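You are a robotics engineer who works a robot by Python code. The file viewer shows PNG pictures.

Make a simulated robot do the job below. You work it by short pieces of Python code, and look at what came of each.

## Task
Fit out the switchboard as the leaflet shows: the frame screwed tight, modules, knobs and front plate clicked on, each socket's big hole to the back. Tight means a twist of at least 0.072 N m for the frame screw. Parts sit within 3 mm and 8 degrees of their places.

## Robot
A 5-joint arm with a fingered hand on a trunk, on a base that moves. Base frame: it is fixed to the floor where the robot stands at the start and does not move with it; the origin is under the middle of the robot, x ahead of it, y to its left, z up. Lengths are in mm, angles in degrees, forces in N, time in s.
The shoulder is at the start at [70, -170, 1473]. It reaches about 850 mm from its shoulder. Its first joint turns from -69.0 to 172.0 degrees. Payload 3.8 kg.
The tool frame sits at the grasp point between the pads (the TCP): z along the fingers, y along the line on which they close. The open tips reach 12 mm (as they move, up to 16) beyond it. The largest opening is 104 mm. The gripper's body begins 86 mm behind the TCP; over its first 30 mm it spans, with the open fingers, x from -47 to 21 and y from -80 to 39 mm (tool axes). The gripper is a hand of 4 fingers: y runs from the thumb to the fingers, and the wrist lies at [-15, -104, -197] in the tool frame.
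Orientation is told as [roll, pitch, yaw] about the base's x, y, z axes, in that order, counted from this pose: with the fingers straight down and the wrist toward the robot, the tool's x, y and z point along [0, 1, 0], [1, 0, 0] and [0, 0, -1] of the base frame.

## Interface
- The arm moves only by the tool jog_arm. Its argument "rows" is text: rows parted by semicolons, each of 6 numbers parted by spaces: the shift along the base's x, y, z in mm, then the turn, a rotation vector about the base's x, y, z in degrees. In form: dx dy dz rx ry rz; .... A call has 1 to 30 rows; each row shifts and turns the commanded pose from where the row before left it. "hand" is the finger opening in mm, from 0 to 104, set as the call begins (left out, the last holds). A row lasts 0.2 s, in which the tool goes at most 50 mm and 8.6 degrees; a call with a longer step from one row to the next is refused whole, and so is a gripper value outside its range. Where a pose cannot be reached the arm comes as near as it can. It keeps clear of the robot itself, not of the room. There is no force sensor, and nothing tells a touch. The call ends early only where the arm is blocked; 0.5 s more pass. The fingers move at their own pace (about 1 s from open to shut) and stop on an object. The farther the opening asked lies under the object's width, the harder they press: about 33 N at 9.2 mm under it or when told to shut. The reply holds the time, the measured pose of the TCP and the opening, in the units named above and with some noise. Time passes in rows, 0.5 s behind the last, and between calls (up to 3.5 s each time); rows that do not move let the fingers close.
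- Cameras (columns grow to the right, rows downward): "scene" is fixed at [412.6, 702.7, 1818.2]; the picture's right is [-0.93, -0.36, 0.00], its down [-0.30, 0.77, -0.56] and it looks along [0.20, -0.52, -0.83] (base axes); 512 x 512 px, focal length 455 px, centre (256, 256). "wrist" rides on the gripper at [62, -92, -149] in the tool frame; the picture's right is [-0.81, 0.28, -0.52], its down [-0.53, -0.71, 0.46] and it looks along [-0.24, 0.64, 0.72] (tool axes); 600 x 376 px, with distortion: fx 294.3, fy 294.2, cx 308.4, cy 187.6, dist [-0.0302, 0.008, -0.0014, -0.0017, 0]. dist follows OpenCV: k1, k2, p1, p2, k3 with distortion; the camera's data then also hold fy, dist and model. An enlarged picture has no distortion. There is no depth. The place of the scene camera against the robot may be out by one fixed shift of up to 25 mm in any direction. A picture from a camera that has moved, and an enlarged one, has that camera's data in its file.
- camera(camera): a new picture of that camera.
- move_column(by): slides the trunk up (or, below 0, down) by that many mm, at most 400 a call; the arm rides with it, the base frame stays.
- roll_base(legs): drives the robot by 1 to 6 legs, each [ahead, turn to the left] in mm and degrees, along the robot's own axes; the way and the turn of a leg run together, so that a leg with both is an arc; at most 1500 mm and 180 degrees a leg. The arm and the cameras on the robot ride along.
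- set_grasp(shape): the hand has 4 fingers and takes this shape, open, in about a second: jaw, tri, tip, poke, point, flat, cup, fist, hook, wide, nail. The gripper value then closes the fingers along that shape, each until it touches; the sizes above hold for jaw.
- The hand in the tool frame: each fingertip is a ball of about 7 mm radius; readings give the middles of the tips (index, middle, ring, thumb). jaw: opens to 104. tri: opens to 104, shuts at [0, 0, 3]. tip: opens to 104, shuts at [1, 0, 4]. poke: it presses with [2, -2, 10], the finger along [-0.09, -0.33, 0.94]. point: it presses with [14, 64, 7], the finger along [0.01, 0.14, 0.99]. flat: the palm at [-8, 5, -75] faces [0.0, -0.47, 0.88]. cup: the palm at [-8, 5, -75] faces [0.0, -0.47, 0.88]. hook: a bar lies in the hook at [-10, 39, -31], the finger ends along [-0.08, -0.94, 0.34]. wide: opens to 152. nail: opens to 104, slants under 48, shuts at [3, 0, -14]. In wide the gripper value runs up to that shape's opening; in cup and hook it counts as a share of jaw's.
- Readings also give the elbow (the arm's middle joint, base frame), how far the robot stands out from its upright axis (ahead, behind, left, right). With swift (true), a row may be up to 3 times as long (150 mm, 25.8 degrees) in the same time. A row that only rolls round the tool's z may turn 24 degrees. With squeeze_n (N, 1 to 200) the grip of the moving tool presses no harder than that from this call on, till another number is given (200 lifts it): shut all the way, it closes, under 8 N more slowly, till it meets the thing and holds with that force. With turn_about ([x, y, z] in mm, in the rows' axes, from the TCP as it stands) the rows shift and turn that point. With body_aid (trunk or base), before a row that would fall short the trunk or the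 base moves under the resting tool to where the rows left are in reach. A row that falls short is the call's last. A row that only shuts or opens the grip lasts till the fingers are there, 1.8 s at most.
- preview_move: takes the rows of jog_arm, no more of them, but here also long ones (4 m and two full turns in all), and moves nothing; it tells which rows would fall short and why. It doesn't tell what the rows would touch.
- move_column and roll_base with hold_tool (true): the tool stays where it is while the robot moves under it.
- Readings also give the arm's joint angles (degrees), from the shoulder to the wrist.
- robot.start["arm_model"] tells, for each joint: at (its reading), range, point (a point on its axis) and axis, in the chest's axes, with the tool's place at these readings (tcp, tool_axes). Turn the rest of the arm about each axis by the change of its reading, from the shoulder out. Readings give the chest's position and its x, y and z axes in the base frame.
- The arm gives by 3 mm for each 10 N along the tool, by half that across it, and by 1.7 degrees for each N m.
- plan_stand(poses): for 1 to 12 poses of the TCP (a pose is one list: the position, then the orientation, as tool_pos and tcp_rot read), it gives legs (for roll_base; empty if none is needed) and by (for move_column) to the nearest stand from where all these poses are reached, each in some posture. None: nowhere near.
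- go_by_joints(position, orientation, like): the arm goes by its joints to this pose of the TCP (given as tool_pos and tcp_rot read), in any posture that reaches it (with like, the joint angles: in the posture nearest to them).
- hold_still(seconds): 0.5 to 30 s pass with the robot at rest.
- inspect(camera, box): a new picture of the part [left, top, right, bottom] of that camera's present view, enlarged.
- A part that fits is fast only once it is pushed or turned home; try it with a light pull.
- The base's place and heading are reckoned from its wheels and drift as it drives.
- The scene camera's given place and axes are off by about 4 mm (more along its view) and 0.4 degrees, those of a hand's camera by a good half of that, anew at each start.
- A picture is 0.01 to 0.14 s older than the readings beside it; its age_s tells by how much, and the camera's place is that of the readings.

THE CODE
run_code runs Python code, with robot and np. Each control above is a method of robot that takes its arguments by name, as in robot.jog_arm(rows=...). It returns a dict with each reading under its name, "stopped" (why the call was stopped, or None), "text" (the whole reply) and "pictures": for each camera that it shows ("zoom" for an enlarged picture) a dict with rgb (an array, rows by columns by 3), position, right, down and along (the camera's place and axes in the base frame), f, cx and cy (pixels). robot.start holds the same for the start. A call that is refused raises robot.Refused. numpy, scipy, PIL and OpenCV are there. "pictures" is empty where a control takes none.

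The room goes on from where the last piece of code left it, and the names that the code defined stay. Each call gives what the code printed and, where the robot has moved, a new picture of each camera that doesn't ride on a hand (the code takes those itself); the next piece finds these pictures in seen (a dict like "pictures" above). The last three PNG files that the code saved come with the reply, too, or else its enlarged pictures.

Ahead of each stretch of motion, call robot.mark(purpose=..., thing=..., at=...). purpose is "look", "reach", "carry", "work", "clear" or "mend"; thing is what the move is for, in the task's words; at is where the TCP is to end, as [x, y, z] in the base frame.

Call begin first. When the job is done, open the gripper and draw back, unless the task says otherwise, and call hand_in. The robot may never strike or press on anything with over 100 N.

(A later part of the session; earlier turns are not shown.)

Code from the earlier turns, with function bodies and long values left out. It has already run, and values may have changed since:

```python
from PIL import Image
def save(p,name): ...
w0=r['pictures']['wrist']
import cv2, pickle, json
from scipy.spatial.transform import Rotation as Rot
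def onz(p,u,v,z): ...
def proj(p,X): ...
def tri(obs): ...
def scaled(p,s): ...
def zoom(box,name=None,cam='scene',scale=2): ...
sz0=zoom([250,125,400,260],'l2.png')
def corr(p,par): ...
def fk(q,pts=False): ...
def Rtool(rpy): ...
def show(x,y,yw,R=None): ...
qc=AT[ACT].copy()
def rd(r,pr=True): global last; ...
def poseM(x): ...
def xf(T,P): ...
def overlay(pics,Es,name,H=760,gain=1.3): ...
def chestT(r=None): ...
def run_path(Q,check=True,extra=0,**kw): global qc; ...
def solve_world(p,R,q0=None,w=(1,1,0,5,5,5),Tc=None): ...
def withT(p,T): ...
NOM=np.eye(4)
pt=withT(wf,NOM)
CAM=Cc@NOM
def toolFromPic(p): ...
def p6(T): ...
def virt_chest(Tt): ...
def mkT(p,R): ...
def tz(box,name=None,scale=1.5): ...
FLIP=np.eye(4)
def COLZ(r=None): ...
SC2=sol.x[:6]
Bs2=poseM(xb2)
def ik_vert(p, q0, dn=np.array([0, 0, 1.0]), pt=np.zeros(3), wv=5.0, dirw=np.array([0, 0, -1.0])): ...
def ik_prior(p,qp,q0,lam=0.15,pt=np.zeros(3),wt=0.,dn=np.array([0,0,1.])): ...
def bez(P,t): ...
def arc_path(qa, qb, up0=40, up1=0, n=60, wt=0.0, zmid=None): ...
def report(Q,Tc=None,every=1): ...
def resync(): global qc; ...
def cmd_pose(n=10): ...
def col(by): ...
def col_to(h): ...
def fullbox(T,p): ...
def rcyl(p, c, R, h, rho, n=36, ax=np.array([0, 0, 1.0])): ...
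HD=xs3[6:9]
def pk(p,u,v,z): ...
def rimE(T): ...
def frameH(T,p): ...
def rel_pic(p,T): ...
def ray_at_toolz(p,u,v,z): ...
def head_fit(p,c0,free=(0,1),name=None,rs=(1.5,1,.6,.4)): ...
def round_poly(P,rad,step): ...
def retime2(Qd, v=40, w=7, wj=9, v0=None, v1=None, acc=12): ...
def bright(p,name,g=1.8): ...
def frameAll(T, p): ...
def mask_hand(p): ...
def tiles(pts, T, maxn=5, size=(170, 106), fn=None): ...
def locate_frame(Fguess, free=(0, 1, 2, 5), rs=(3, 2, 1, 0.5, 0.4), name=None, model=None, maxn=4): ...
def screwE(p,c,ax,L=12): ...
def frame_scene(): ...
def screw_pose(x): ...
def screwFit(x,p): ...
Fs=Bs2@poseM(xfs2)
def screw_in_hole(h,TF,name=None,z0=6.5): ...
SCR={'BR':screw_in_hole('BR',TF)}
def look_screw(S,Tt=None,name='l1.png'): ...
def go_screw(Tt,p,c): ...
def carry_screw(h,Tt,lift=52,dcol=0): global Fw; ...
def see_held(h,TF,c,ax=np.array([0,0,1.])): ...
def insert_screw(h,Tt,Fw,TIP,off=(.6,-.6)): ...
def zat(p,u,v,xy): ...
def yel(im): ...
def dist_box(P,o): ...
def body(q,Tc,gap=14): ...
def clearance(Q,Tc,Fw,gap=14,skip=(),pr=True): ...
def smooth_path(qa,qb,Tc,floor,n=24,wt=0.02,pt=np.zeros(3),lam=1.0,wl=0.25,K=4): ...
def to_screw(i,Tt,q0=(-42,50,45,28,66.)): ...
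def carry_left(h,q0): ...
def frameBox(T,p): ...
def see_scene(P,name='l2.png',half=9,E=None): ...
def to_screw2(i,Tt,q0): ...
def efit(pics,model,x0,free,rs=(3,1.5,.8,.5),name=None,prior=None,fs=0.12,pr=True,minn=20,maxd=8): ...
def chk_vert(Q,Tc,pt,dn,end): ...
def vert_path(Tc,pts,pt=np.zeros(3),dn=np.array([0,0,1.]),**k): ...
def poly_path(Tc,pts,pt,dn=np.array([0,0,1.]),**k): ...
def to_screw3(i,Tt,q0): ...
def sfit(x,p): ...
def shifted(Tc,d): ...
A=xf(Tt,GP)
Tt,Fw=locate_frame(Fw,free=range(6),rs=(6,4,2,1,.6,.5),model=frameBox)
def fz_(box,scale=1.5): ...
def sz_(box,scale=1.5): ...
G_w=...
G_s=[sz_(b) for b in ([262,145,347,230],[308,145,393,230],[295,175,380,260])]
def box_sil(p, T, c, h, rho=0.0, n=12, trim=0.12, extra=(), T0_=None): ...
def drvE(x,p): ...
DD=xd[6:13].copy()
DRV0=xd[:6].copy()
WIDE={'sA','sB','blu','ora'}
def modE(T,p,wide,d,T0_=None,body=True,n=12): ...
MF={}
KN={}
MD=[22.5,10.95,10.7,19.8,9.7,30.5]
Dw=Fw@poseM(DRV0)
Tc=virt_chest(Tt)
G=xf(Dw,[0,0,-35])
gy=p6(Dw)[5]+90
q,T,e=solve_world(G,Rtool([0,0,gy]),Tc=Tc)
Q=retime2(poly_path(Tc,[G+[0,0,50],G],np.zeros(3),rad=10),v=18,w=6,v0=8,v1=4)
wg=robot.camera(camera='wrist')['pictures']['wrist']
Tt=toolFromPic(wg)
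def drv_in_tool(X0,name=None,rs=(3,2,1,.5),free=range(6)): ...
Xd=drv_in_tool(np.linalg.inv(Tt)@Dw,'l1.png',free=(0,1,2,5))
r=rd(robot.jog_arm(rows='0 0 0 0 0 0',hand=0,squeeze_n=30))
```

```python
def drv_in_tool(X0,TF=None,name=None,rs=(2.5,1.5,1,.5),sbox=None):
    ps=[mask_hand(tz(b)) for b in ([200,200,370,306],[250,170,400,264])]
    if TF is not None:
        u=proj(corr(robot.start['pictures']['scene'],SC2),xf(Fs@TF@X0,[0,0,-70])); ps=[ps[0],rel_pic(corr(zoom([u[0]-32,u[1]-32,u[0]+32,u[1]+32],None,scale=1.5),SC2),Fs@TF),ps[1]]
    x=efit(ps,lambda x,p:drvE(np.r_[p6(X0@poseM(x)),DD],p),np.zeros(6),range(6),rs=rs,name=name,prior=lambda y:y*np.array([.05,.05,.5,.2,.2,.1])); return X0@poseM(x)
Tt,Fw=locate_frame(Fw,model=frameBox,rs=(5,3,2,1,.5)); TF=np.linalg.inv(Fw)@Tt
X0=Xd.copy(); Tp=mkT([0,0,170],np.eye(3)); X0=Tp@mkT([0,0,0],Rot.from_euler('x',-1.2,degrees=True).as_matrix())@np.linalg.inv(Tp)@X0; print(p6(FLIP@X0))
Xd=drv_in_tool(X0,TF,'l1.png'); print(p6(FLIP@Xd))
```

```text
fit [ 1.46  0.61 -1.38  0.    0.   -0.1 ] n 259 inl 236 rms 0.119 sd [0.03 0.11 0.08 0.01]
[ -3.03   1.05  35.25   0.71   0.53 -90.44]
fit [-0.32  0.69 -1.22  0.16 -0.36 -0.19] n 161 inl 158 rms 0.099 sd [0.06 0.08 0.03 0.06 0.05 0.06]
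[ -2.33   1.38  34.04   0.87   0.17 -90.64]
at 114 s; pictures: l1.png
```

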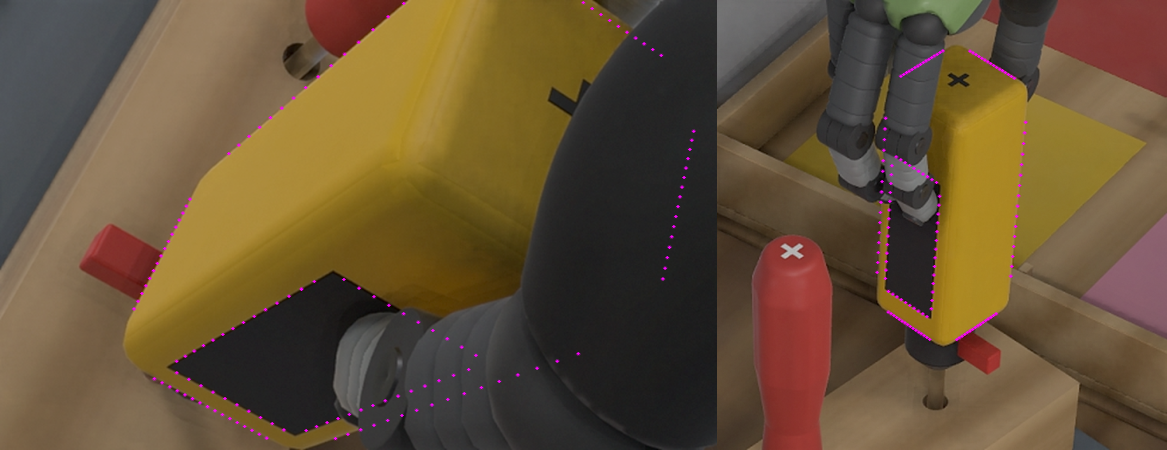

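```python
resync(); Tc=virt_chest(Tt)
robot.mark(purpose='carry',thing='power screwdriver',at=xf(Fw,[37,-105,185]).round().tolist())
dn=-Xd[:3,2]; pt=xf(Xd,[0,0,-155]); A=xf(Tt,pt); print(dn,pt)
Q=retime2(poly_path(Tc,[A+[0,0,80]],pt,dn,blend=40),v=22,w=6,v0=6,v1=8)
run_path(Q); print(last['fingertips'])
wg=robot.camera(camera='wrist')['pictures']['wrist']; save(scaled(wg,1.5),'l2.png')
Sb=sz_([255,65,325,135],2); save(Sb,'l1.png')
Wb=tz([185,255,265,315],'l3.png')
Tt,Fw=locate_frame(Fw,model=frameBox,rs=(5,3,2,1,.5)); TF=np.linalg.inv(Fw)@Tt
Xd=drv_in_tool(Xd,TF); print(p6(FLIP@Xd))
```

```text
[0.   0.02 1.  ] [  1.81   0.02 120.94]
t 116.2 tcp [728.8, -304.4, 1080.3] [-0.1, 1.1, 97.6] gap 30.1 q [-57.7  83.8  38.6  64.4  64.8] base [4.0, -320.8, 74.7] chest [6.1, -320.0, 1467.3]  
   cmd [ 728.07 -305.74 1080.33   -0.15    0.95   97.7 ] dq [-0.15  0.1   0.34 -0.45  0.11]
[[8.7, 22.4, 3.8], [-9.2, 22.5, 3.9], [-25.1, -3.9, -66.1], [-0.2, -27.0, 2.8]]
fit [-1.66  0.18 -0.15  0.    0.    0.1 ] n 277 inl 230 rms 0.102 sd [0.04 0.13 0.09 0.01]
fit [-0.47 -1.07 -0.92  0.67 -0.46  1.1 ] n 159 inl 153 rms 0.121 sd [0.06 0.12 0.04 0.08 0.06 0.07]
[ -3.38   1.87  33.11   1.55  -0.31 -89.55]
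at 116 s; pictures: scene, l2.png, l1.png, l3.png
```

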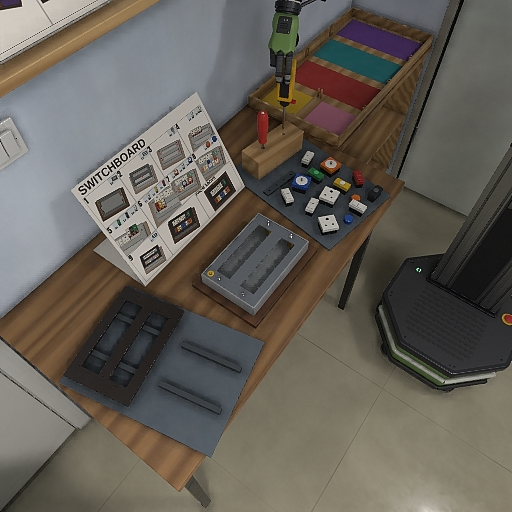

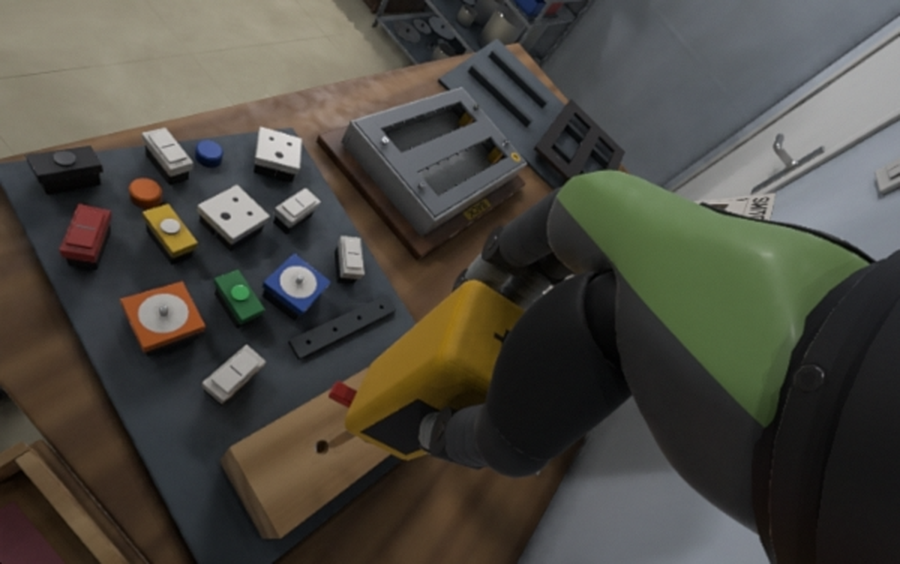

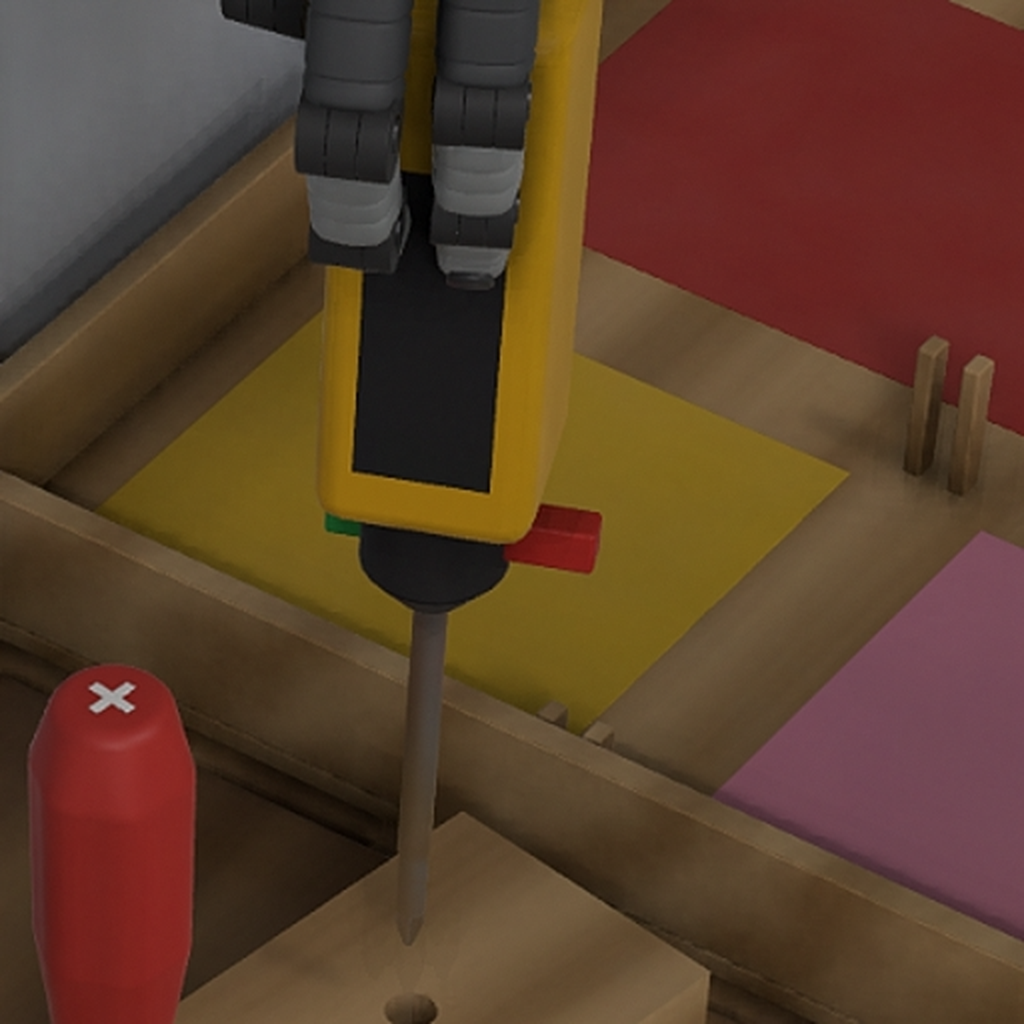

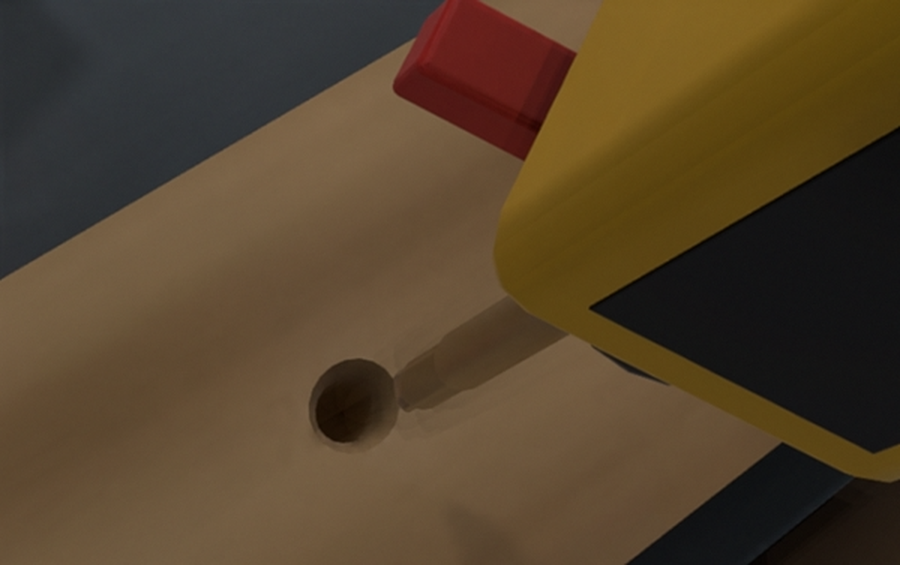

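```python
WbF=withT(Wb,TF@CAM); X,e=tri([(WbF,399,393),(Sb,409,944)]); print(X,e)
tipT=xf(np.linalg.inv(TF),X); print('tool',tipT,'driver',xf(np.linalg.inv(Xd),tipT)); BL_=-xf(np.linalg.inv(Xd),tipT)[2]
top=xf(Xd,[0,0,0]); dn=(tipT-top)/np.linalg.norm(tipT-top); print(dn)
SCR['BL']=np.array([36.9,103.1,5.55]); SCR['FL']=np.array([-35.1,103.1,5.55])
resync(); Tc=virt_chest(Tt)
for h,d in (('BR',0),('FR',0),('BL',208),('FL',208),('BL',160),('FL',160)):
    P=xf(Fw,SCR[h]+[0,0,2]); T2=shifted(Tc,d); pr_=xf(np.linalg.inv(T2),P)
    for yw in (-30,-10,10,30): show(round(pr_[0]),round(pr_[1]),yw)
print(P[2]+tipT[2])
```

```text
[ 188.59 -393.07   40.9 ] [0.27, 0.27]
tool [  1.53   1.46 186.04] driver [  -0.81   -1.07 -219.19]
[-0.    0.02  1.  ]
(486, -537, -10) [-56. 115.  83.  -0. 123.] z -359 dz/d(x,y,rx,ry,yaw) [ 0.7 -0.3  1.9 -2.6  1.7] elbow [ 204. -478.  414.]
(486, -537, 10) [-51. 112.  77.  20. 104.] z -325 dz/d(x,y,rx,ry,yaw) [ 1.1 -0.5  3.3 -0.9  1.9] elbow [ 189. -483.  384.]
(486, -537, 30) [-38. 136.  15. 100. 114.] z 106 dz/d(x,y,rx,ry,yaw) [-1.2  1.4 -4.6 -5.  -3.7] elbow [ 243. -406.   67.]
(486, -537, 30) [-49. 114.  67.  42.  91.] z -276 dz/d(x,y,rx,ry,yaw) [ 1.6 -0.8  6.1  0.6  3.1] elbow [ 195. -478.  348.]
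(485, -465, -10) [-57. 119.  97. -14. 127.] z -370 dz/d(x,y,rx,ry,yaw) [ 0.6 -0.   1.5 -3.7  1.6] elbow [ 225. -465.  437.]
(485, -465, 10) [-51. 114.  92.   5. 107.] z -344 dz/d(x,y,rx,ry,yaw) [ 0.9 -0.1  2.1 -1.5  1.2] elbow [ 198. -478.  411.]
(485, -465, 30) [-31. 144.  18. 103. 124.] z 189 dz/d(x,y,rx,ry,yaw) [-1.   0.9 -3.2 -4.  -3. ] elbow [ 237. -367.   32.]
(485, -465, 30) [-48. 115.  84.  26.  92.] z -314 dz/d(x,y,rx,ry,yaw) [ 1.3 -0.2  3.9 -0.1  1.9] elbow [ 198. -476.  388.]
(486, -534, -10) [-56. 115.  84.  -1. 123.] z -360 dz/d(x,y,rx,ry,yaw) [ 0.7 -0.3  1.9 -2.6  1.6] elbow [ 205. -477.  415.]
(486, -534, 10) [-51. 112.  77.  19. 104.] z -327 dz/d(x,y,rx,ry,yaw) [ 1.1 -0.4  3.3 -0.9  1.9] elbow [ 189. -483.  385.]
(486, -534, 30) [-38. 136.  15. 101. 114.] z 111 dz/d(x,y,rx,ry,yaw) [-1.2  1.4 -4.4 -4.9 -3.6] elbow [ 243. -404.   65.]
(486, -534, 30) [-49. 114.  68.  41.  91.] z -278 dz/d(x,y,rx,ry,yaw) [ 1.6 -0.8  6.   0.6  3. ] elbow [ 195. -478.  350.]
(485, -462, -10) [-57. 120.  97. -14. 128.] z -370 dz/d(x,y,rx,ry,yaw) [ 0.5 -0.   1.5 -3.7  1.6] elbow [ 226. -464.  438.]
(485, -462, 10) [-51. 115.  92.   4. 107.] z -345 dz/d(x,y,rx,ry,yaw) [ 0.9 -0.1  2.1 -1.6  1.2] elbow [ 198. -478.  412.]
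(485, -462, 30) [-30. 145.  18. 103. 124.] z 192 dz/d(x,y,rx,ry,yaw) [-1.   0.9 -3.3 -3.9 -3. ] elbow [ 236. -366.   31.]
(485, -462, 30) [-48. 115.  85.  25.  92.] z -314 dz/d(x,y,rx,ry,yaw) [ 1.3 -0.2  3.8 -0.1  1.9] elbow [ 198. -476.  390.]
(534, -534, -10) [-57. 123.  77.   5. 131.] z -323 dz/d(x,y,rx,ry,yaw) [ 0.8 -0.4  3.4 -3.4  2.8] elbow [ 241. -454.  398.]
(534, -534, 10) [-50. 120.  71.  26. 113.] z -266 dz/d(x,y,rx,ry,yaw) [ 1.5 -0.7  5.3 -1.3  3.2] elbow [ 221. -462.  355.]
(534, -534, 10) [-46. 140.   5.  95. 133.] z 118 dz/d(x,y,rx,ry,yaw) [-1.   1.2 -2.6 -6.  -2.1] elbow [ 279. -385.   41.]
(534, -534, 30) [-39. 134.  32.  82. 112.] z 22 dz/d(x,y,rx,ry,yaw) [ -3.2   2.4 -13.2  -6.9  -9. ] elbow [ 241. -415.  141.]
(534, -534, 30) [-45. 124.  58.  54. 101.] z -171 dz/d(x,y,rx,ry,yaw) [ 3.5 -1.9 14.1  2.4  7.9] elbow [ 223. -452.  285.]
(533, -462, -10) [-58. 128.  90.  -8. 136.] z -343 dz/d(x,y,rx,ry,yaw) [ 0.6 -0.2  3.2 -4.5  2.9] elbow [ 263. -437.  429.]
(533, -462, 10) [-49. 123.  86.  11. 115.] z -295 dz/d(x,y,rx,ry,yaw) [ 1.2 -0.2  3.7 -2.1  2.3] elbow [ 230. -454.  393.]
(533, -462, 30) [-45. 124.  78.  34. 101.] z -240 dz/d(x,y,rx,ry,yaw) [ 1.9 -0.4  6.6  0.   3.5] elbow [ 223. -452.  352.]
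(533, -462, 30) [-32. 143.  31.  89. 122.] z 130 dz/d(x,y,rx,ry,yaw) [-1.7  0.9 -6.8 -4.2 -5.2] elbow [ 239. -372.   85.]
1047.7699766135704
at 116 s; pictures: none, as the robot has not moved
```

```python
HEADTOP=2.2
P=xf(Fw,SCR['BR']+[0,0,HEADTOP]); dcol=1393-COLZ()
Q=retime2(poly_path(Tc,[xf(Fw,[135,-365,55]),P+[0,0,10-dcol]],tipT,dn,rad=60,step=5),v=36,w=6,v0=10,v1=6); report(Q,Tc,2)
assert min(clearance(Q,Tc,Fw,gap=42,skip=('yellow','chuck')).values())>5
run_path(Q); col(dcol); print(last['fingertips'])
Tt,Fw=locate_frame(Fw,model=frameBox,rs=(4,3,2,1,.5)); TF=np.linalg.inv(Fw)@Tt
def tip_views(TF,tipT,name='l1.png',E=None):
    P=xf(TF,tipT); u=proj(withT({k:v for k,v in w0.items() if k!='rgb'},CAM),tipT)
    a=withT(tz([u[0]-25,u[1]-14,u[0]+20,u[1]+14],None,1.5),TF@CAM)
    u=proj(corr(robot.start['pictures']['scene'],SC2),xf(Fs,P)); b_=sz_([u[0]-8,u[1]-7,u[0]+8,u[1]+9],1.1)
    overlay([a,b_],[np.vstack([np.r_[P,1,0,0]]+([E(p)] if E else [])) for p in (a,b_)],name,H=564,gain=1.4); print('tip predicted',P); return a,b_
a,b_=tip_views(TF,tipT,E=lambda p:rcyl(p,SCR['BR'],*HD))
save(scaled(robot.camera(camera='wrist')['pictures']['wrist'],1.5),'l2.png')
```

```text
[-58.  84.  39.  64.  65.] box [ 186. -392.  225.] [-0.  1. 98.]
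[-59.  85.  40.  66.  62.] box [ 176. -385.  228.] [  0.   1. 103.]
[-61.  88.  42.  70.  55.] box [ 158. -376.  233.] [  0.   1. 114.]
[-64.  93.  45.  72.  49.] box [ 137. -353.  239.] [  0.   1. 125.]
[-63.  99.  50.  69.  50.] box [ 107. -298.  249.] [  0.   1. 132.]
[-58. 103.  58.  58.  63.] box [  84. -236.  258.] [  0.   1. 122.]
[-54. 105.  64.  46.  75.] box [  67. -190.  264.] [  0.   1. 111.]
[-52. 107.  70.  34.  87.] box [  54. -155.  269.] [ 0.  1. 99.]
[-52. 110.  74.  24.  99.] box [  45. -128.  273.] [ 0.  1. 89.]
[-53. 112.  77.  18. 107.] box [  39. -112.  275.] [ 0.  1. 82.]
[-53. 114.  78.  15. 111.] box [  36. -103.  277.] [ 0.  1. 79.]
{'block': 189, 'red': 73, 'box': 256, 'leaf': 165, 'leaf2': 125, 'table': 261}
t 120.7 tcp [652.1, 13.7, 1131.1] [0.2, 0.7, 78.7] gap 29.8 q [-52.8 113.7  78.1  14.6 110.7] base [4.0, -320.8, 74.7] chest [6.2, -319.7, 1464.9]  
   cmd [ 652.89   11.66 1128.14    0.06    1.27   78.71] dq [ 0.52 -0.34  0.24  0.01 -0.31]
t 122.1 tcp [653.3, 13.2, 1058.7] [0.1, 0.9, 78.7] gap 29.8 q [-53.1 114.1  78.   14.3 111. ] base [4.0, -320.8, 74.7] chest [4.8, -321.0, 1393.3]  
[[8.3, 23.0, 4.3], [-9.0, 22.5, 3.3], [-25.1, -3.9, -66.1], [0.2, -28.0, 2.6]]
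fit [-0.24 -0.71  0.66  0.    0.    0.04] n 400 inl 349 rms 0.110 sd [0.01 0.03 0.05 0.01]
tip predicted [  35.82 -102.41   16.78]
at 122 s; pictures: scene, l1.png, l2.png
```

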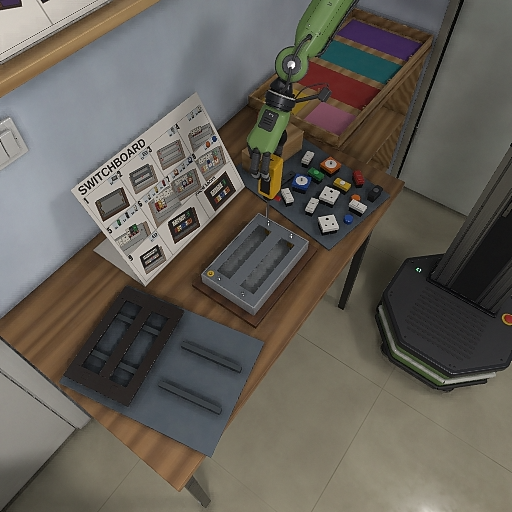

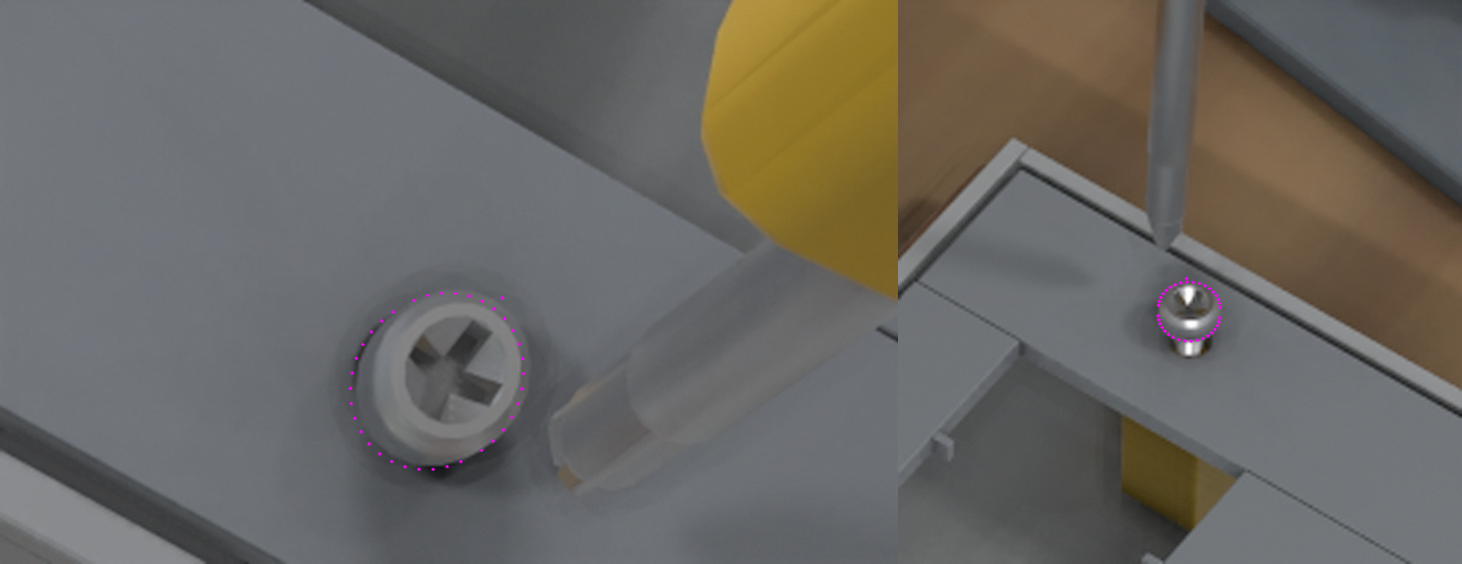

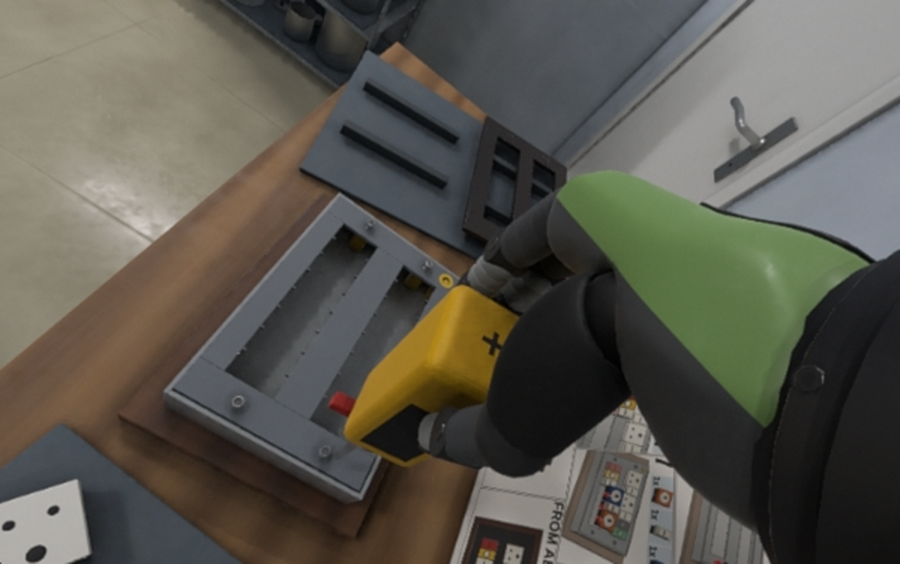

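```python
X,e=tri([(a,562,452),(b_,(1164-898)*b_['rgb'].shape[0]/564,246*b_['rgb'].shape[0]/564)]); print('tip',X,e); tipN=xf(np.linalg.inv(TF),X); print('tool',tipN,'was',tipT)
def drv_from_tip(Xd,tipN,grip=None):
    # turn the driver about the grip so that its tip is at tipN
    g=xf(Xd,[0,0,-Xd[2,3]*-1*0-36]); t0=xf(Xd,[0,0,-219.2]); R=Rot.align_vectors([tipN-g],[t0-g])[0].as_matrix(); X=mkT(g,R)@mkT(-g,np.eye(3))@Xd; X[:3,3]+=tipN-xf(X,[0,0,-219.2]); return X
X0=drv_from_tip(Xd,tipN); print(p6(FLIP@X0))
Xd=drv_in_tool(X0,TF,'l1.png'); print(p6(FLIP@Xd),xf(Xd,[0,0,-219.2]))
```

```text
tip [  43.26 -107.19   14.13] [0.15, 0.15]
tool [ -5.65  -3.62 188.81] was [  1.53   1.46 186.04]
[ -2.19   2.98  30.22  -0.39  -2.25 -89.57]
fit [-0.11 -0.86 -0.48  0.3  -0.19  0.2 ] n 173 inl 171 rms 0.083 sd [0.05 0.1  0.05 0.07 0.04 0.07]
[ -3.06   3.07  29.74  -0.1   -2.44 -89.37] [ -6.27  -3.34 189.27]
at 122 s; pictures: l1.png
```

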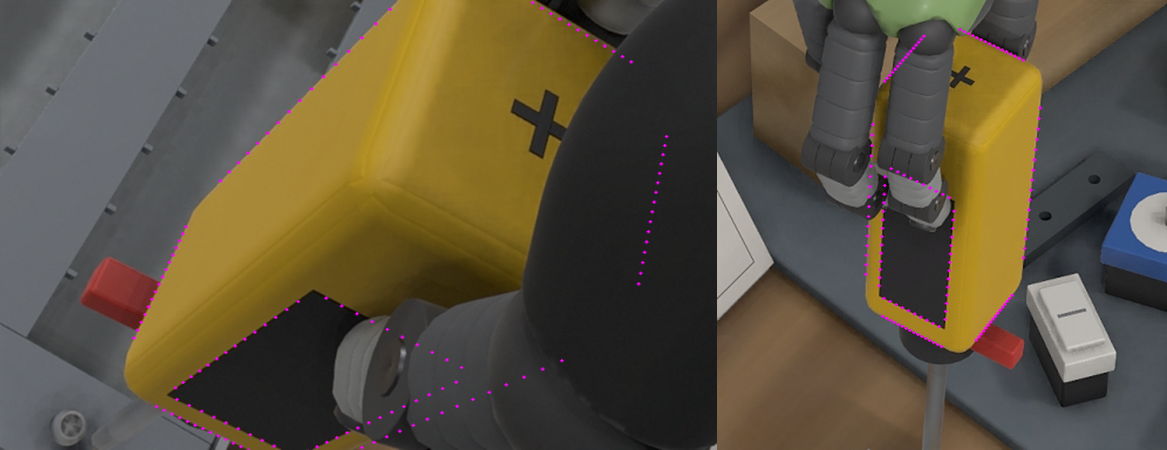

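```python
def drv_state(Xd,tipT):
    top=xf(Xd,[0,0,0]); d=(tipT-top)/np.linalg.norm(tipT-top); return d
tipT=(tipN+xf(Xd,[0,0,-219.2]))/2; dn=drv_state(Xd,tipT)
robot.mark(purpose='work',thing='back right frame screw',at=xf(Fw,[37,-105,190]).round().tolist())
resync(); Tc=virt_chest(Tt); P=SCR['BR']
Q=retime2(poly_path(Tc,[xf(Fw,P+[0,0,6.5]),xf(Fw,P+[0,0,4.5])],tipT,dn,rad=2,step=1,blend=7),v=8,w=4,v0=5,v1=3); report(Q,Tc,2)
run_path(Q)
def measure_drv(h,name='l1.png'):
    global Tt,Fw,TF,Xd,tipT,dn
    Tt,Fw=locate_frame(Fw,model=frameBox,rs=(3,2,1,.5)); TF=np.linalg.inv(Fw)@Tt
    Xd=drv_in_tool(Xd,TF); tipT=xf(Xd,TIPD); dn=drv_state(Xd,tipT); print('in hand',p6(FLIP@Xd),'tip',tipT,'lean',np.degrees(np.arcsin((TF[:3,:3]@dn)[:2])))
    return tip_views(TF,tipT,name,E=lambda p:rcyl(p,SCR[h],*HD))
TIPD=xf(np.linalg.inv(Xd),tipN); print(TIPD)
a,b_=measure_drv('BR')
```

```text
[-53. 114.  78.  14. 111.] box [  34. -102.  203.] [-0.  1. 79.]
[-53. 113.  79.  12. 115.] box [  36. -103.  202.] [ 2. -0. 74.]
[-53. 113.  79.  11. 116.] box [  36. -103.  200.] [ 2. -0. 72.]
t 123.6 tcp [654.5, 12.2, 1054.0] [2.6, 0.0, 72.6] gap 29.8 q [-52.7 112.8  79.1  11.5 116.3] base [4.0, -320.8, 74.7] chest [5.3, -319.9, 1393.2]  
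   cmd [ 653.53   11.64 1054.51    2.25   -0.05   72.36] dq [ 0.07 -0.02 -0.13  0.48  0.09]
[  -0.6    -0.28 -218.72]
fit [-0.06  0.12 -0.51  0.    0.   -0.  ] n 446 inl 386 rms 0.106 sd [0.01 0.03 0.04 0.01]
fit [-0.01  0.01 -0.1   0.03 -0.17  0.05] n 176 inl 175 rms 0.092 sd [0.06 0.08 0.04 0.06 0.05 0.07]
in hand [ -3.06   3.07  29.63  -0.07  -2.61 -89.32] tip [ -6.31  -3.5  188.89] lean [ 0.02 -0.31]
tip predicted [  35.31 -104.81   10.36]
at 124 s; pictures: scene, l1.png
```

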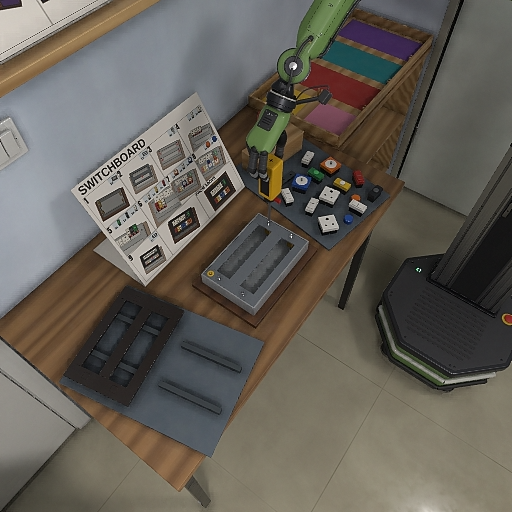

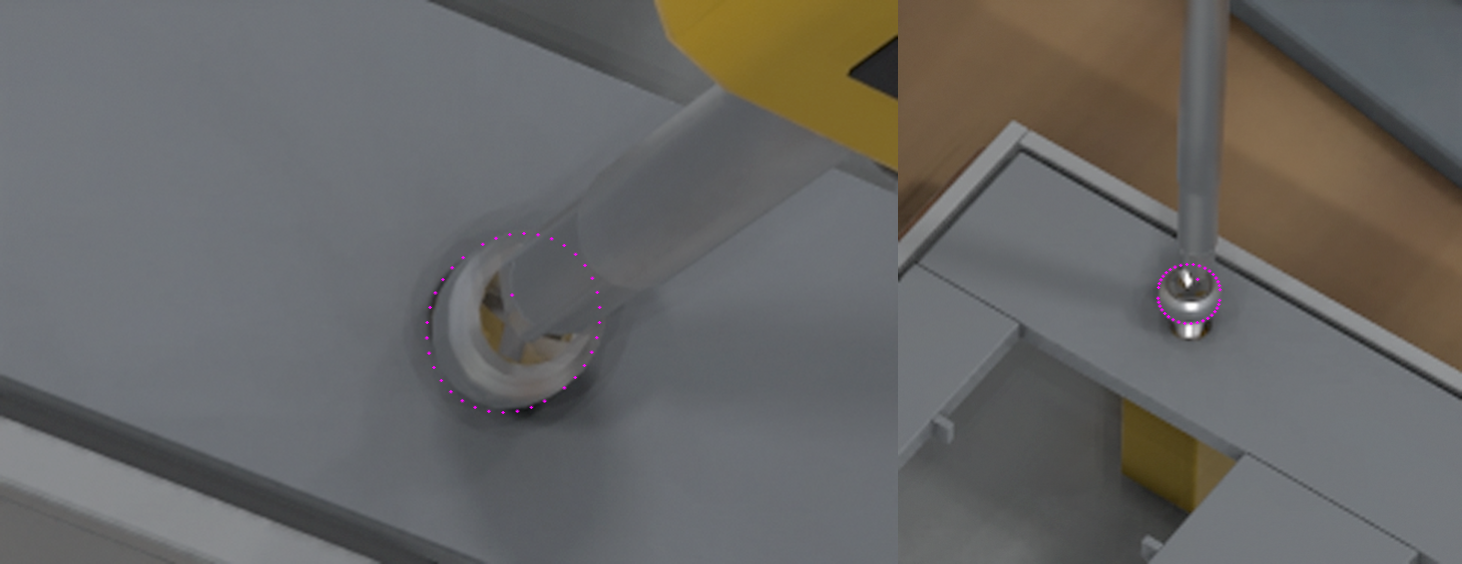

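```python
resync(); Tc=virt_chest(Tt)
Q=retime2(poly_path(Tc,[xf(Fw,P+[0,0,3]),xf(Fw,[P[0],P[1],1.5])],tipT,dn,rad=1,step=.7,blend=3),v=2.5,w=3,v0=2,v1=2)
run_path(Q)
a,b_=measure_drv('BR')
```

```text
t 124.7 tcp [655.4, 11.4, 1049.1] [2.0, -0.2, 67.7] gap 30.3 q [-54.1 113.5  80.6   6.3 120.6] base [4.0, -320.8, 74.7] chest [3.6, -319.8, 1394.6]  
   cmd [ 652.54   11.26 1048.83    2.32   -0.16   67.65] dq [-0.12  0.28 -0.17 -0.2   0.14]
fit [ 2.01  0.61  0.7   0.    0.   -0.13] n 317 inl 280 rms 0.115 sd [0.01 0.05 0.06 0.01]
fit [ 0.3  -0.19 -0.57  0.2   0.42  0.73] n 165 inl 148 rms 0.099 sd [0.06 0.06 0.06 0.04 0.05 0.07]
in hand [ -3.25   2.74  29.07   0.1   -2.19 -88.59] tip [ -5.02  -2.96 189.51] lean [0.27 0.03]
tip predicted [  36.82 -103.78    4.14]
at 134 s; pictures: scene, l1.png
```

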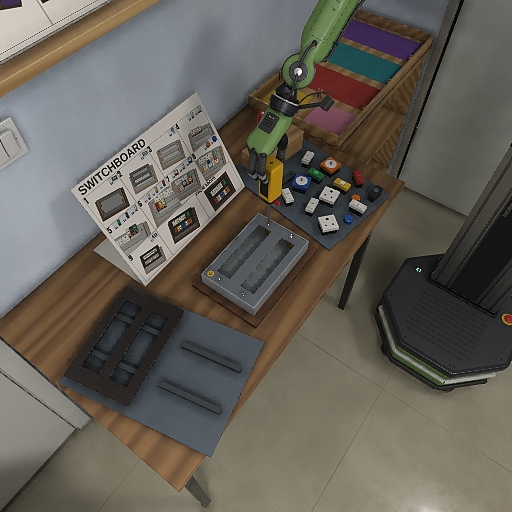

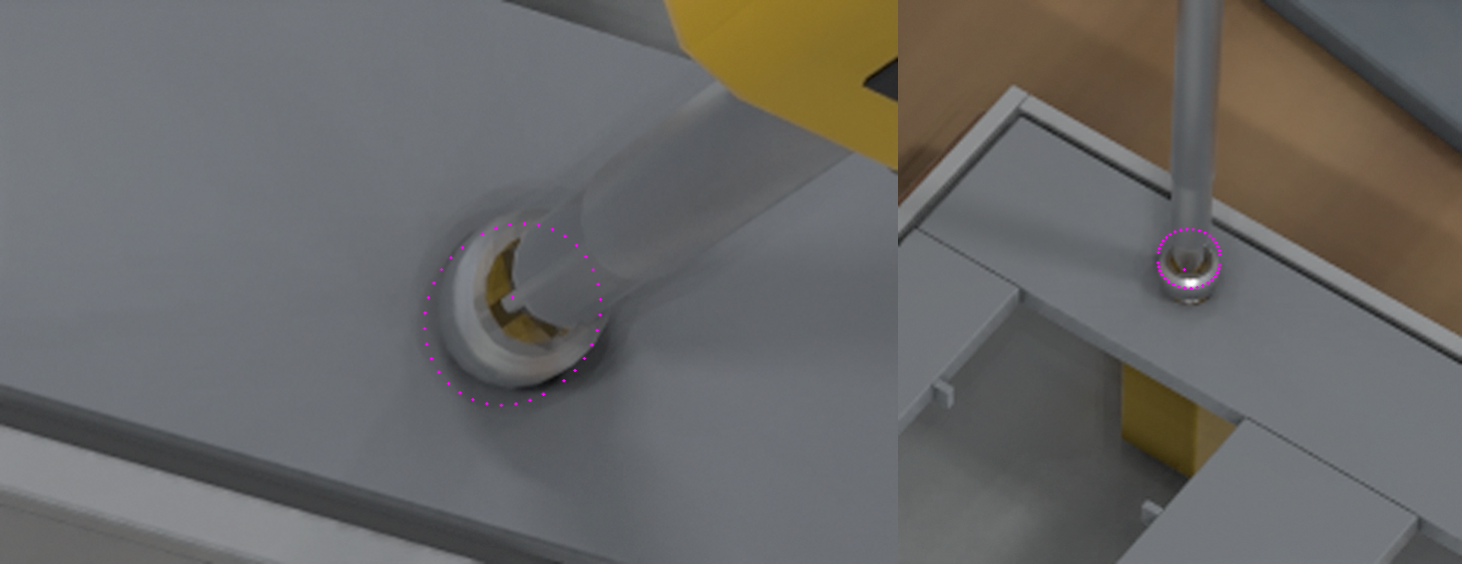

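```python
def head_z(h,b_,z0):
    x=efit([b_],lambda x,p:(lambda E:E[proj(p,E[:,:3])[:,1]>proj(p,[SCR[h][0],SCR[h][1],z0])[1]-8])(rcyl(p,[SCR[h][0],SCR[h][1],z0],*HD,n=60))+np.r_[x,0,0,0],[0,0,0],[0,2],rs=(1.2,.8,.5),minn=10); return z0+x[2]
a,b_=measure_drv('BR'); print(head_z('BR',b_,3.6))
r=robot.camera(camera='scene'); print(r['text'],r.keys())
```

```text
fit [-1.92 -0.53  0.45  0.    0.    0.18] n 396 inl 354 rms 0.113 sd [0.01 0.03 0.04 0.01]
fit [-0.75  0.22  1.01  0.05 -0.02 -1.57] n 164 inl 162 rms 0.116 sd [0.06 0.08 0.05 0.06 0.05 0.07]
in hand [ -3.05   3.53  30.06   0.21  -2.21 -90.15] tip [ -4.29  -2.56 188.52] lean [0.28 0.06]
tip predicted [  35.89 -104.37    2.86]
fit [0.04 0.   1.68] n 20 inl 20 rms 0.090 sd [0.07 0.11]
5.275273106110795
taken dict_keys(['stopped', 'text', 'taken', 'pictures'])
at 135 s; pictures: l1.png
```

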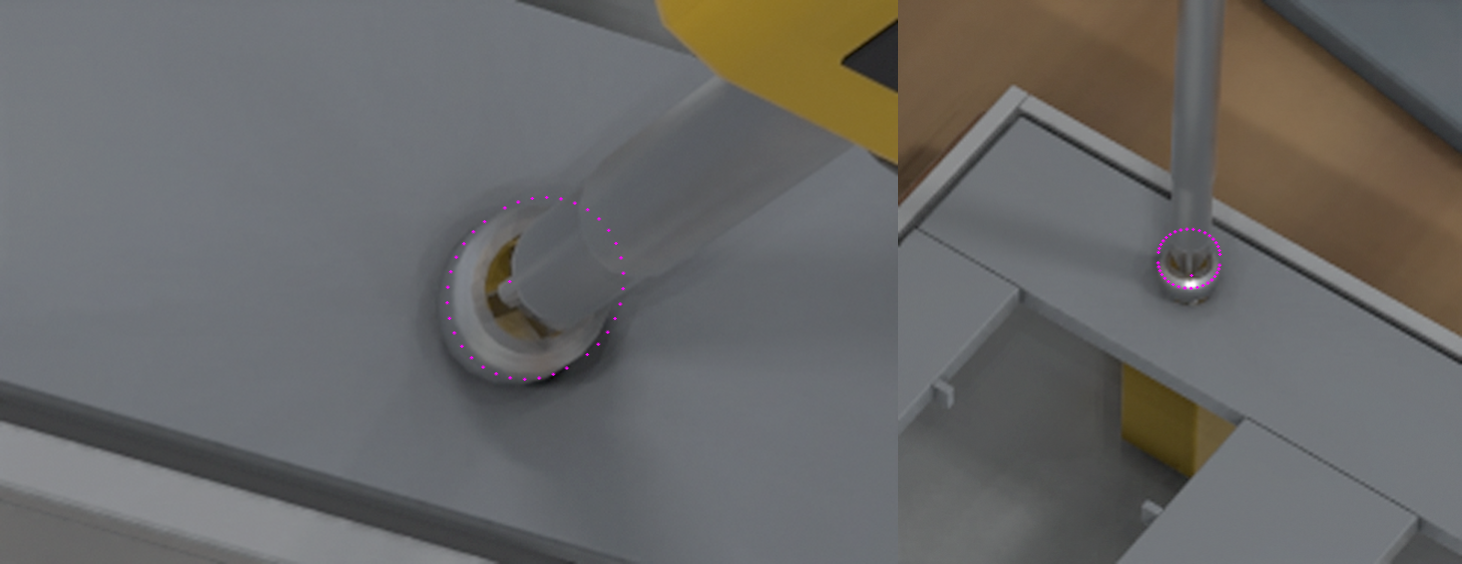

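```python
def bit_pic():
    u=proj(withT({k:v for k,v in w0.items() if k!='rgb'},CAM),tipT); r=robot.inspect(camera='wrist',box=[int(u[0]-12),int(u[1]-9),int(u[0]+16),int(u[1]+9)]); return np.asarray(r['pictures']['zoom']['rgb'])
def strip(ims,name='l1.png'):
    ims=[(255*(cv2.resize(i,(450,282))/255.)**(1/1.5)).astype(np.uint8) for i in ims]; Image.fromarray(np.hstack(ims)).save(name)
def press_drv(d,v=2.0,extra=0):
    resync(); Tc=chestT(); A=xf(Tc@fk(qc),tipT); d0=(Tc@fk(qc))[:3,:3]@dn; Ti=np.linalg.inv(Tc); Q=[qc.copy()]; n=max(1,int(np.ceil(abs(d)/v)))
    for t in np.linspace(0,1,n+1)[1:]: Q.append(ik_vert(xf(Ti,A-[0,0,d*t]),Q[-1],dn,tipT,dirw=Ti[:3,:3]@d0)[0])
    return run_path(Q,extra=extra)
ims=[bit_pic()]
press_drv(4); ims.append(bit_pic()); ims.append(bit_pic()); rd(robot.hold_still(seconds=0.5)); ims.append(bit_pic()); strip(ims)
```

```text
t 135.4 tcp [653.6, 11.4, 1045.5] [2.1, -0.3, 65.1] gap 29.5 q [-54.9 113.9  81.2   4.1 123.2] base [4.0, -320.8, 74.7] chest [4.3, -321.3, 1394.8]  
   cmd [ 655.07   10.69 1046.11    1.96   -0.25   65.27] dq [-0.05 -0.   -0.08 -0.    0.32]
t 136.7 tcp [652.6, 10.4, 1044.9] [2.0, -0.5, 66.1] gap 26.7 q [-54.2 113.1  81.7   4.3 121.3] base [4.0, -320.8, 74.7] chest [4.7, -319.8, 1394.4]
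at 137 s; pictures: scene, l1.png
```

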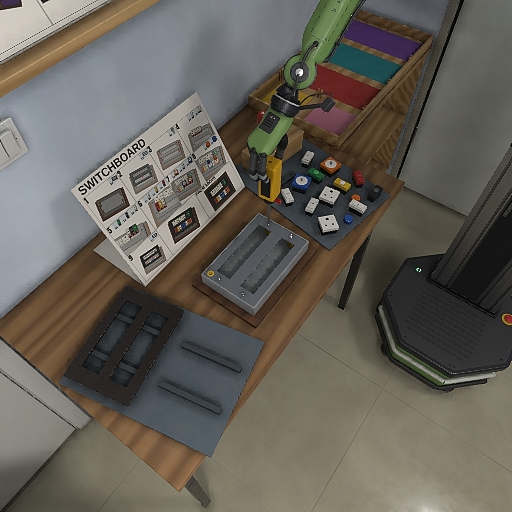

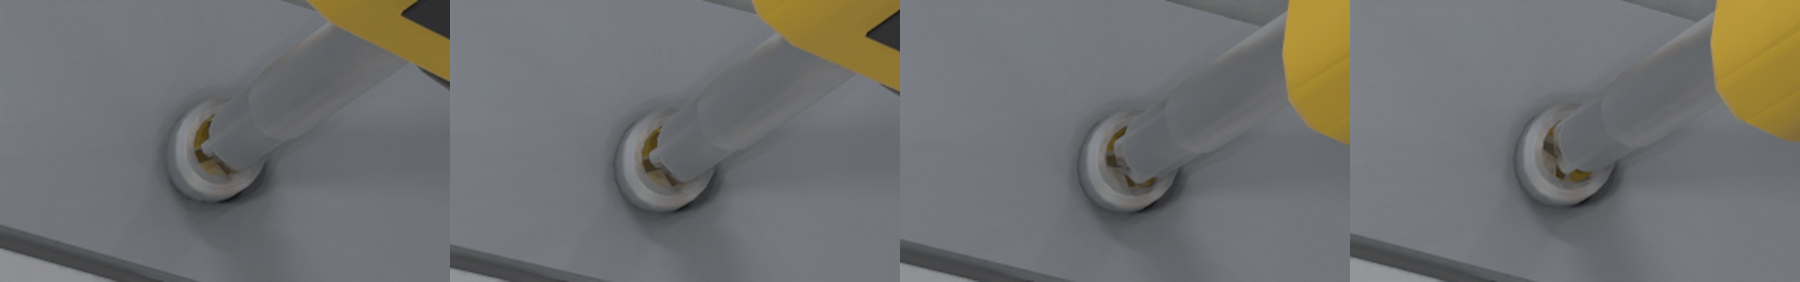

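```python
r=robot.camera(camera='wrist'); save(scaled(r['pictures']['wrist'],1.5),'l1.png'); zoom([235,130,315,235],'l2.png',scale=2); print(last['fingertips'])
ims.append(bit_pic()); strip(ims[2:],'l3.png')
```

```text
[[8.3, 19.6, 3.5], [-6.8, 24.9, 3.7], [-25.1, -3.9, -66.1], [-10.3, -26.8, 2.3]]
at 137 s; pictures: l1.png, l2.png, l3.png
```

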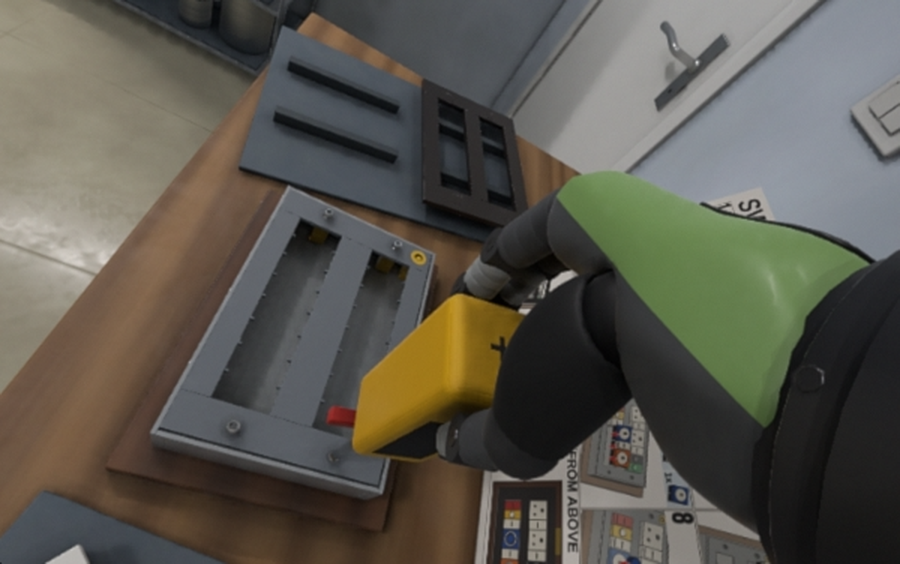

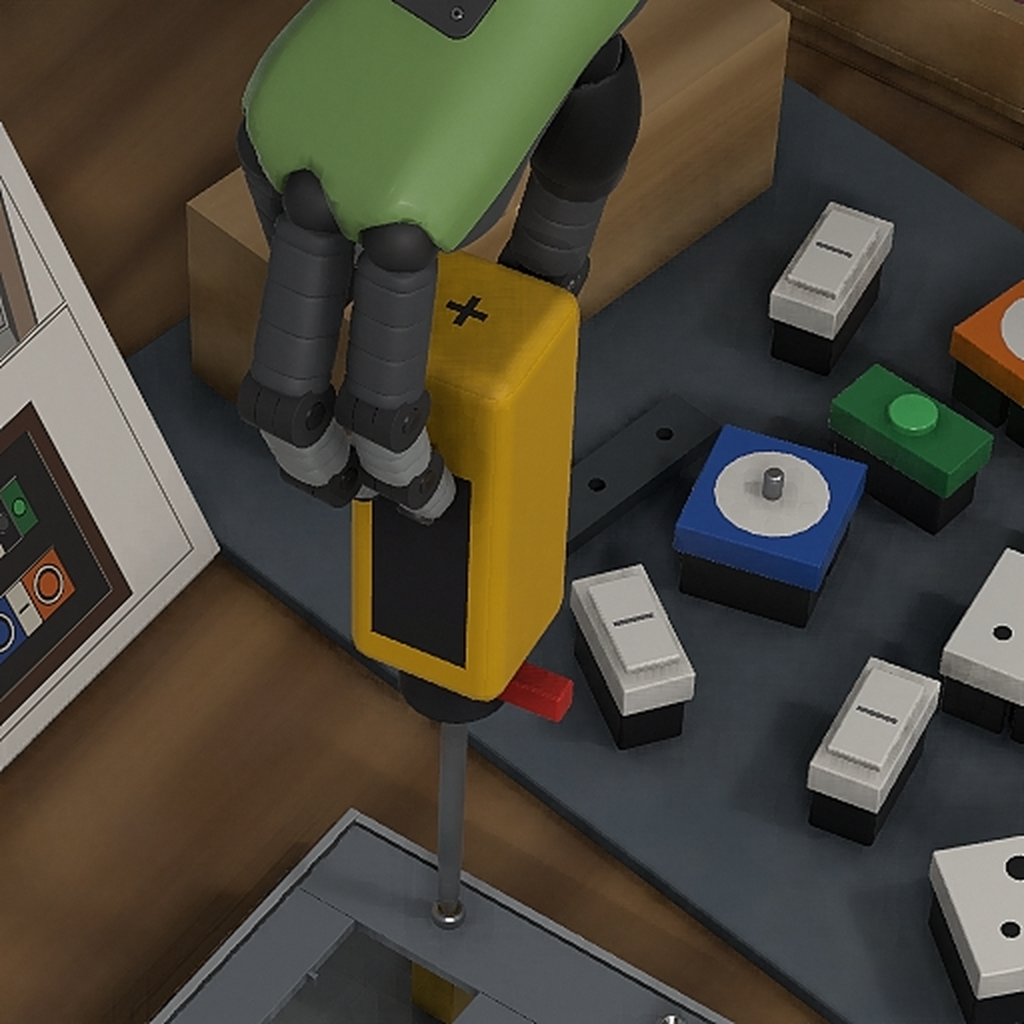

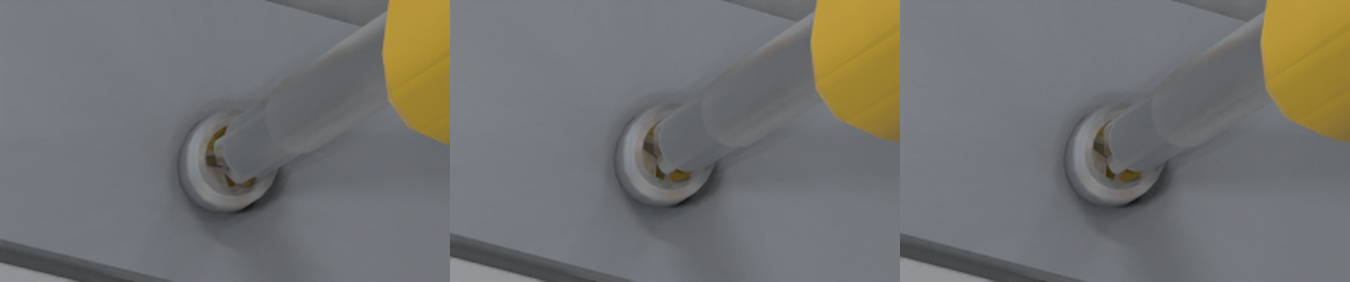

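```python
def drv_search(Xd,TF,yaws=(0,),tipF=None):
    # refit after a twist: try several turns about the bit, tip held at tipF
    ps=[mask_hand(tz(b)) for b in ([200,200,370,306],[250,170,400,264])]
    u=proj(corr(robot.start['pictures']['scene'],SC2),xf(Fs@TF@Xd,[0,0,-70])); ps=[ps[0],rel_pic(corr(zoom([u[0]-32,u[1]-32,u[0]+32,u[1]+32],None,scale=1.5),SC2),Fs@TF),ps[1]]
    ft=np.array(last['fingertips']); g=((ft[0]+ft[1])/2+ft[3])/2; best=None
    for yw in yaws:
        X=Xd@poseM([0,0,0,0,0,yw]); X[:2,3]+=g[:2]+[1.5,0]-xf(X,[0,0,-33])[:2]
        if tipF is not None: X=drv_from_tip(X,xf(np.linalg.inv(TF),tipF))
        try: x=efit(ps,lambda x,p:drvE(np.r_[p6(X@poseM(x)),DD],p),np.zeros(6),range(6),rs=(3,2,1,.5),prior=lambda y:y*np.array([.05,.05,.2,.2,.2,.05]),pr=False,maxd=12)
        except Exception as e: continue
        if best is None or efit.n>best[0]: best=(efit.n,X@poseM(x))
    overlay(ps[:2],[drvE(np.r_[p6(best[1]),DD],p) for p in ps[:2]],'l2.png',H=400); print('n',best[0]); return best[1]
rT=dict(last)
Tt,Fw=locate_frame(Fw,model=frameBox,rs=(3,2,1,.5)); TF=np.linalg.inv(Fw)@Tt
Xd=drv_search(Xd,TF,(10,18,25),tipF=np.array([36.9,-105,1.5])); tipT=xf(Xd,TIPD); dn=drv_state(Xd,tipT); print(p6(FLIP@Xd),xf(TF,tipT))
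a,b_=tip_views(TF,tipT,E=lambda p:rcyl(p,[*SCR['BR'][:2],2.2],*HD)); xfs3=frame_scene()
```

```text
fit [ 2.08 -1.22  0.01  0.    0.   -0.09] n 323 inl 295 rms 0.117 sd [0.01 0.03 0.05 0.01]
n 173
[ -3.07  -0.49  30.31  -0.41  -1.22 -73.13] [  36.4  -104.96    1.92]
tip predicted [  36.4  -104.96    1.92]
fit [-1.06  1.1   0.85  0.    0.   -0.02] n 213 inl 207 rms 0.105 sd [0.01 0.02 0.01]
at 137 s; pictures: l2.png, l1.png
```

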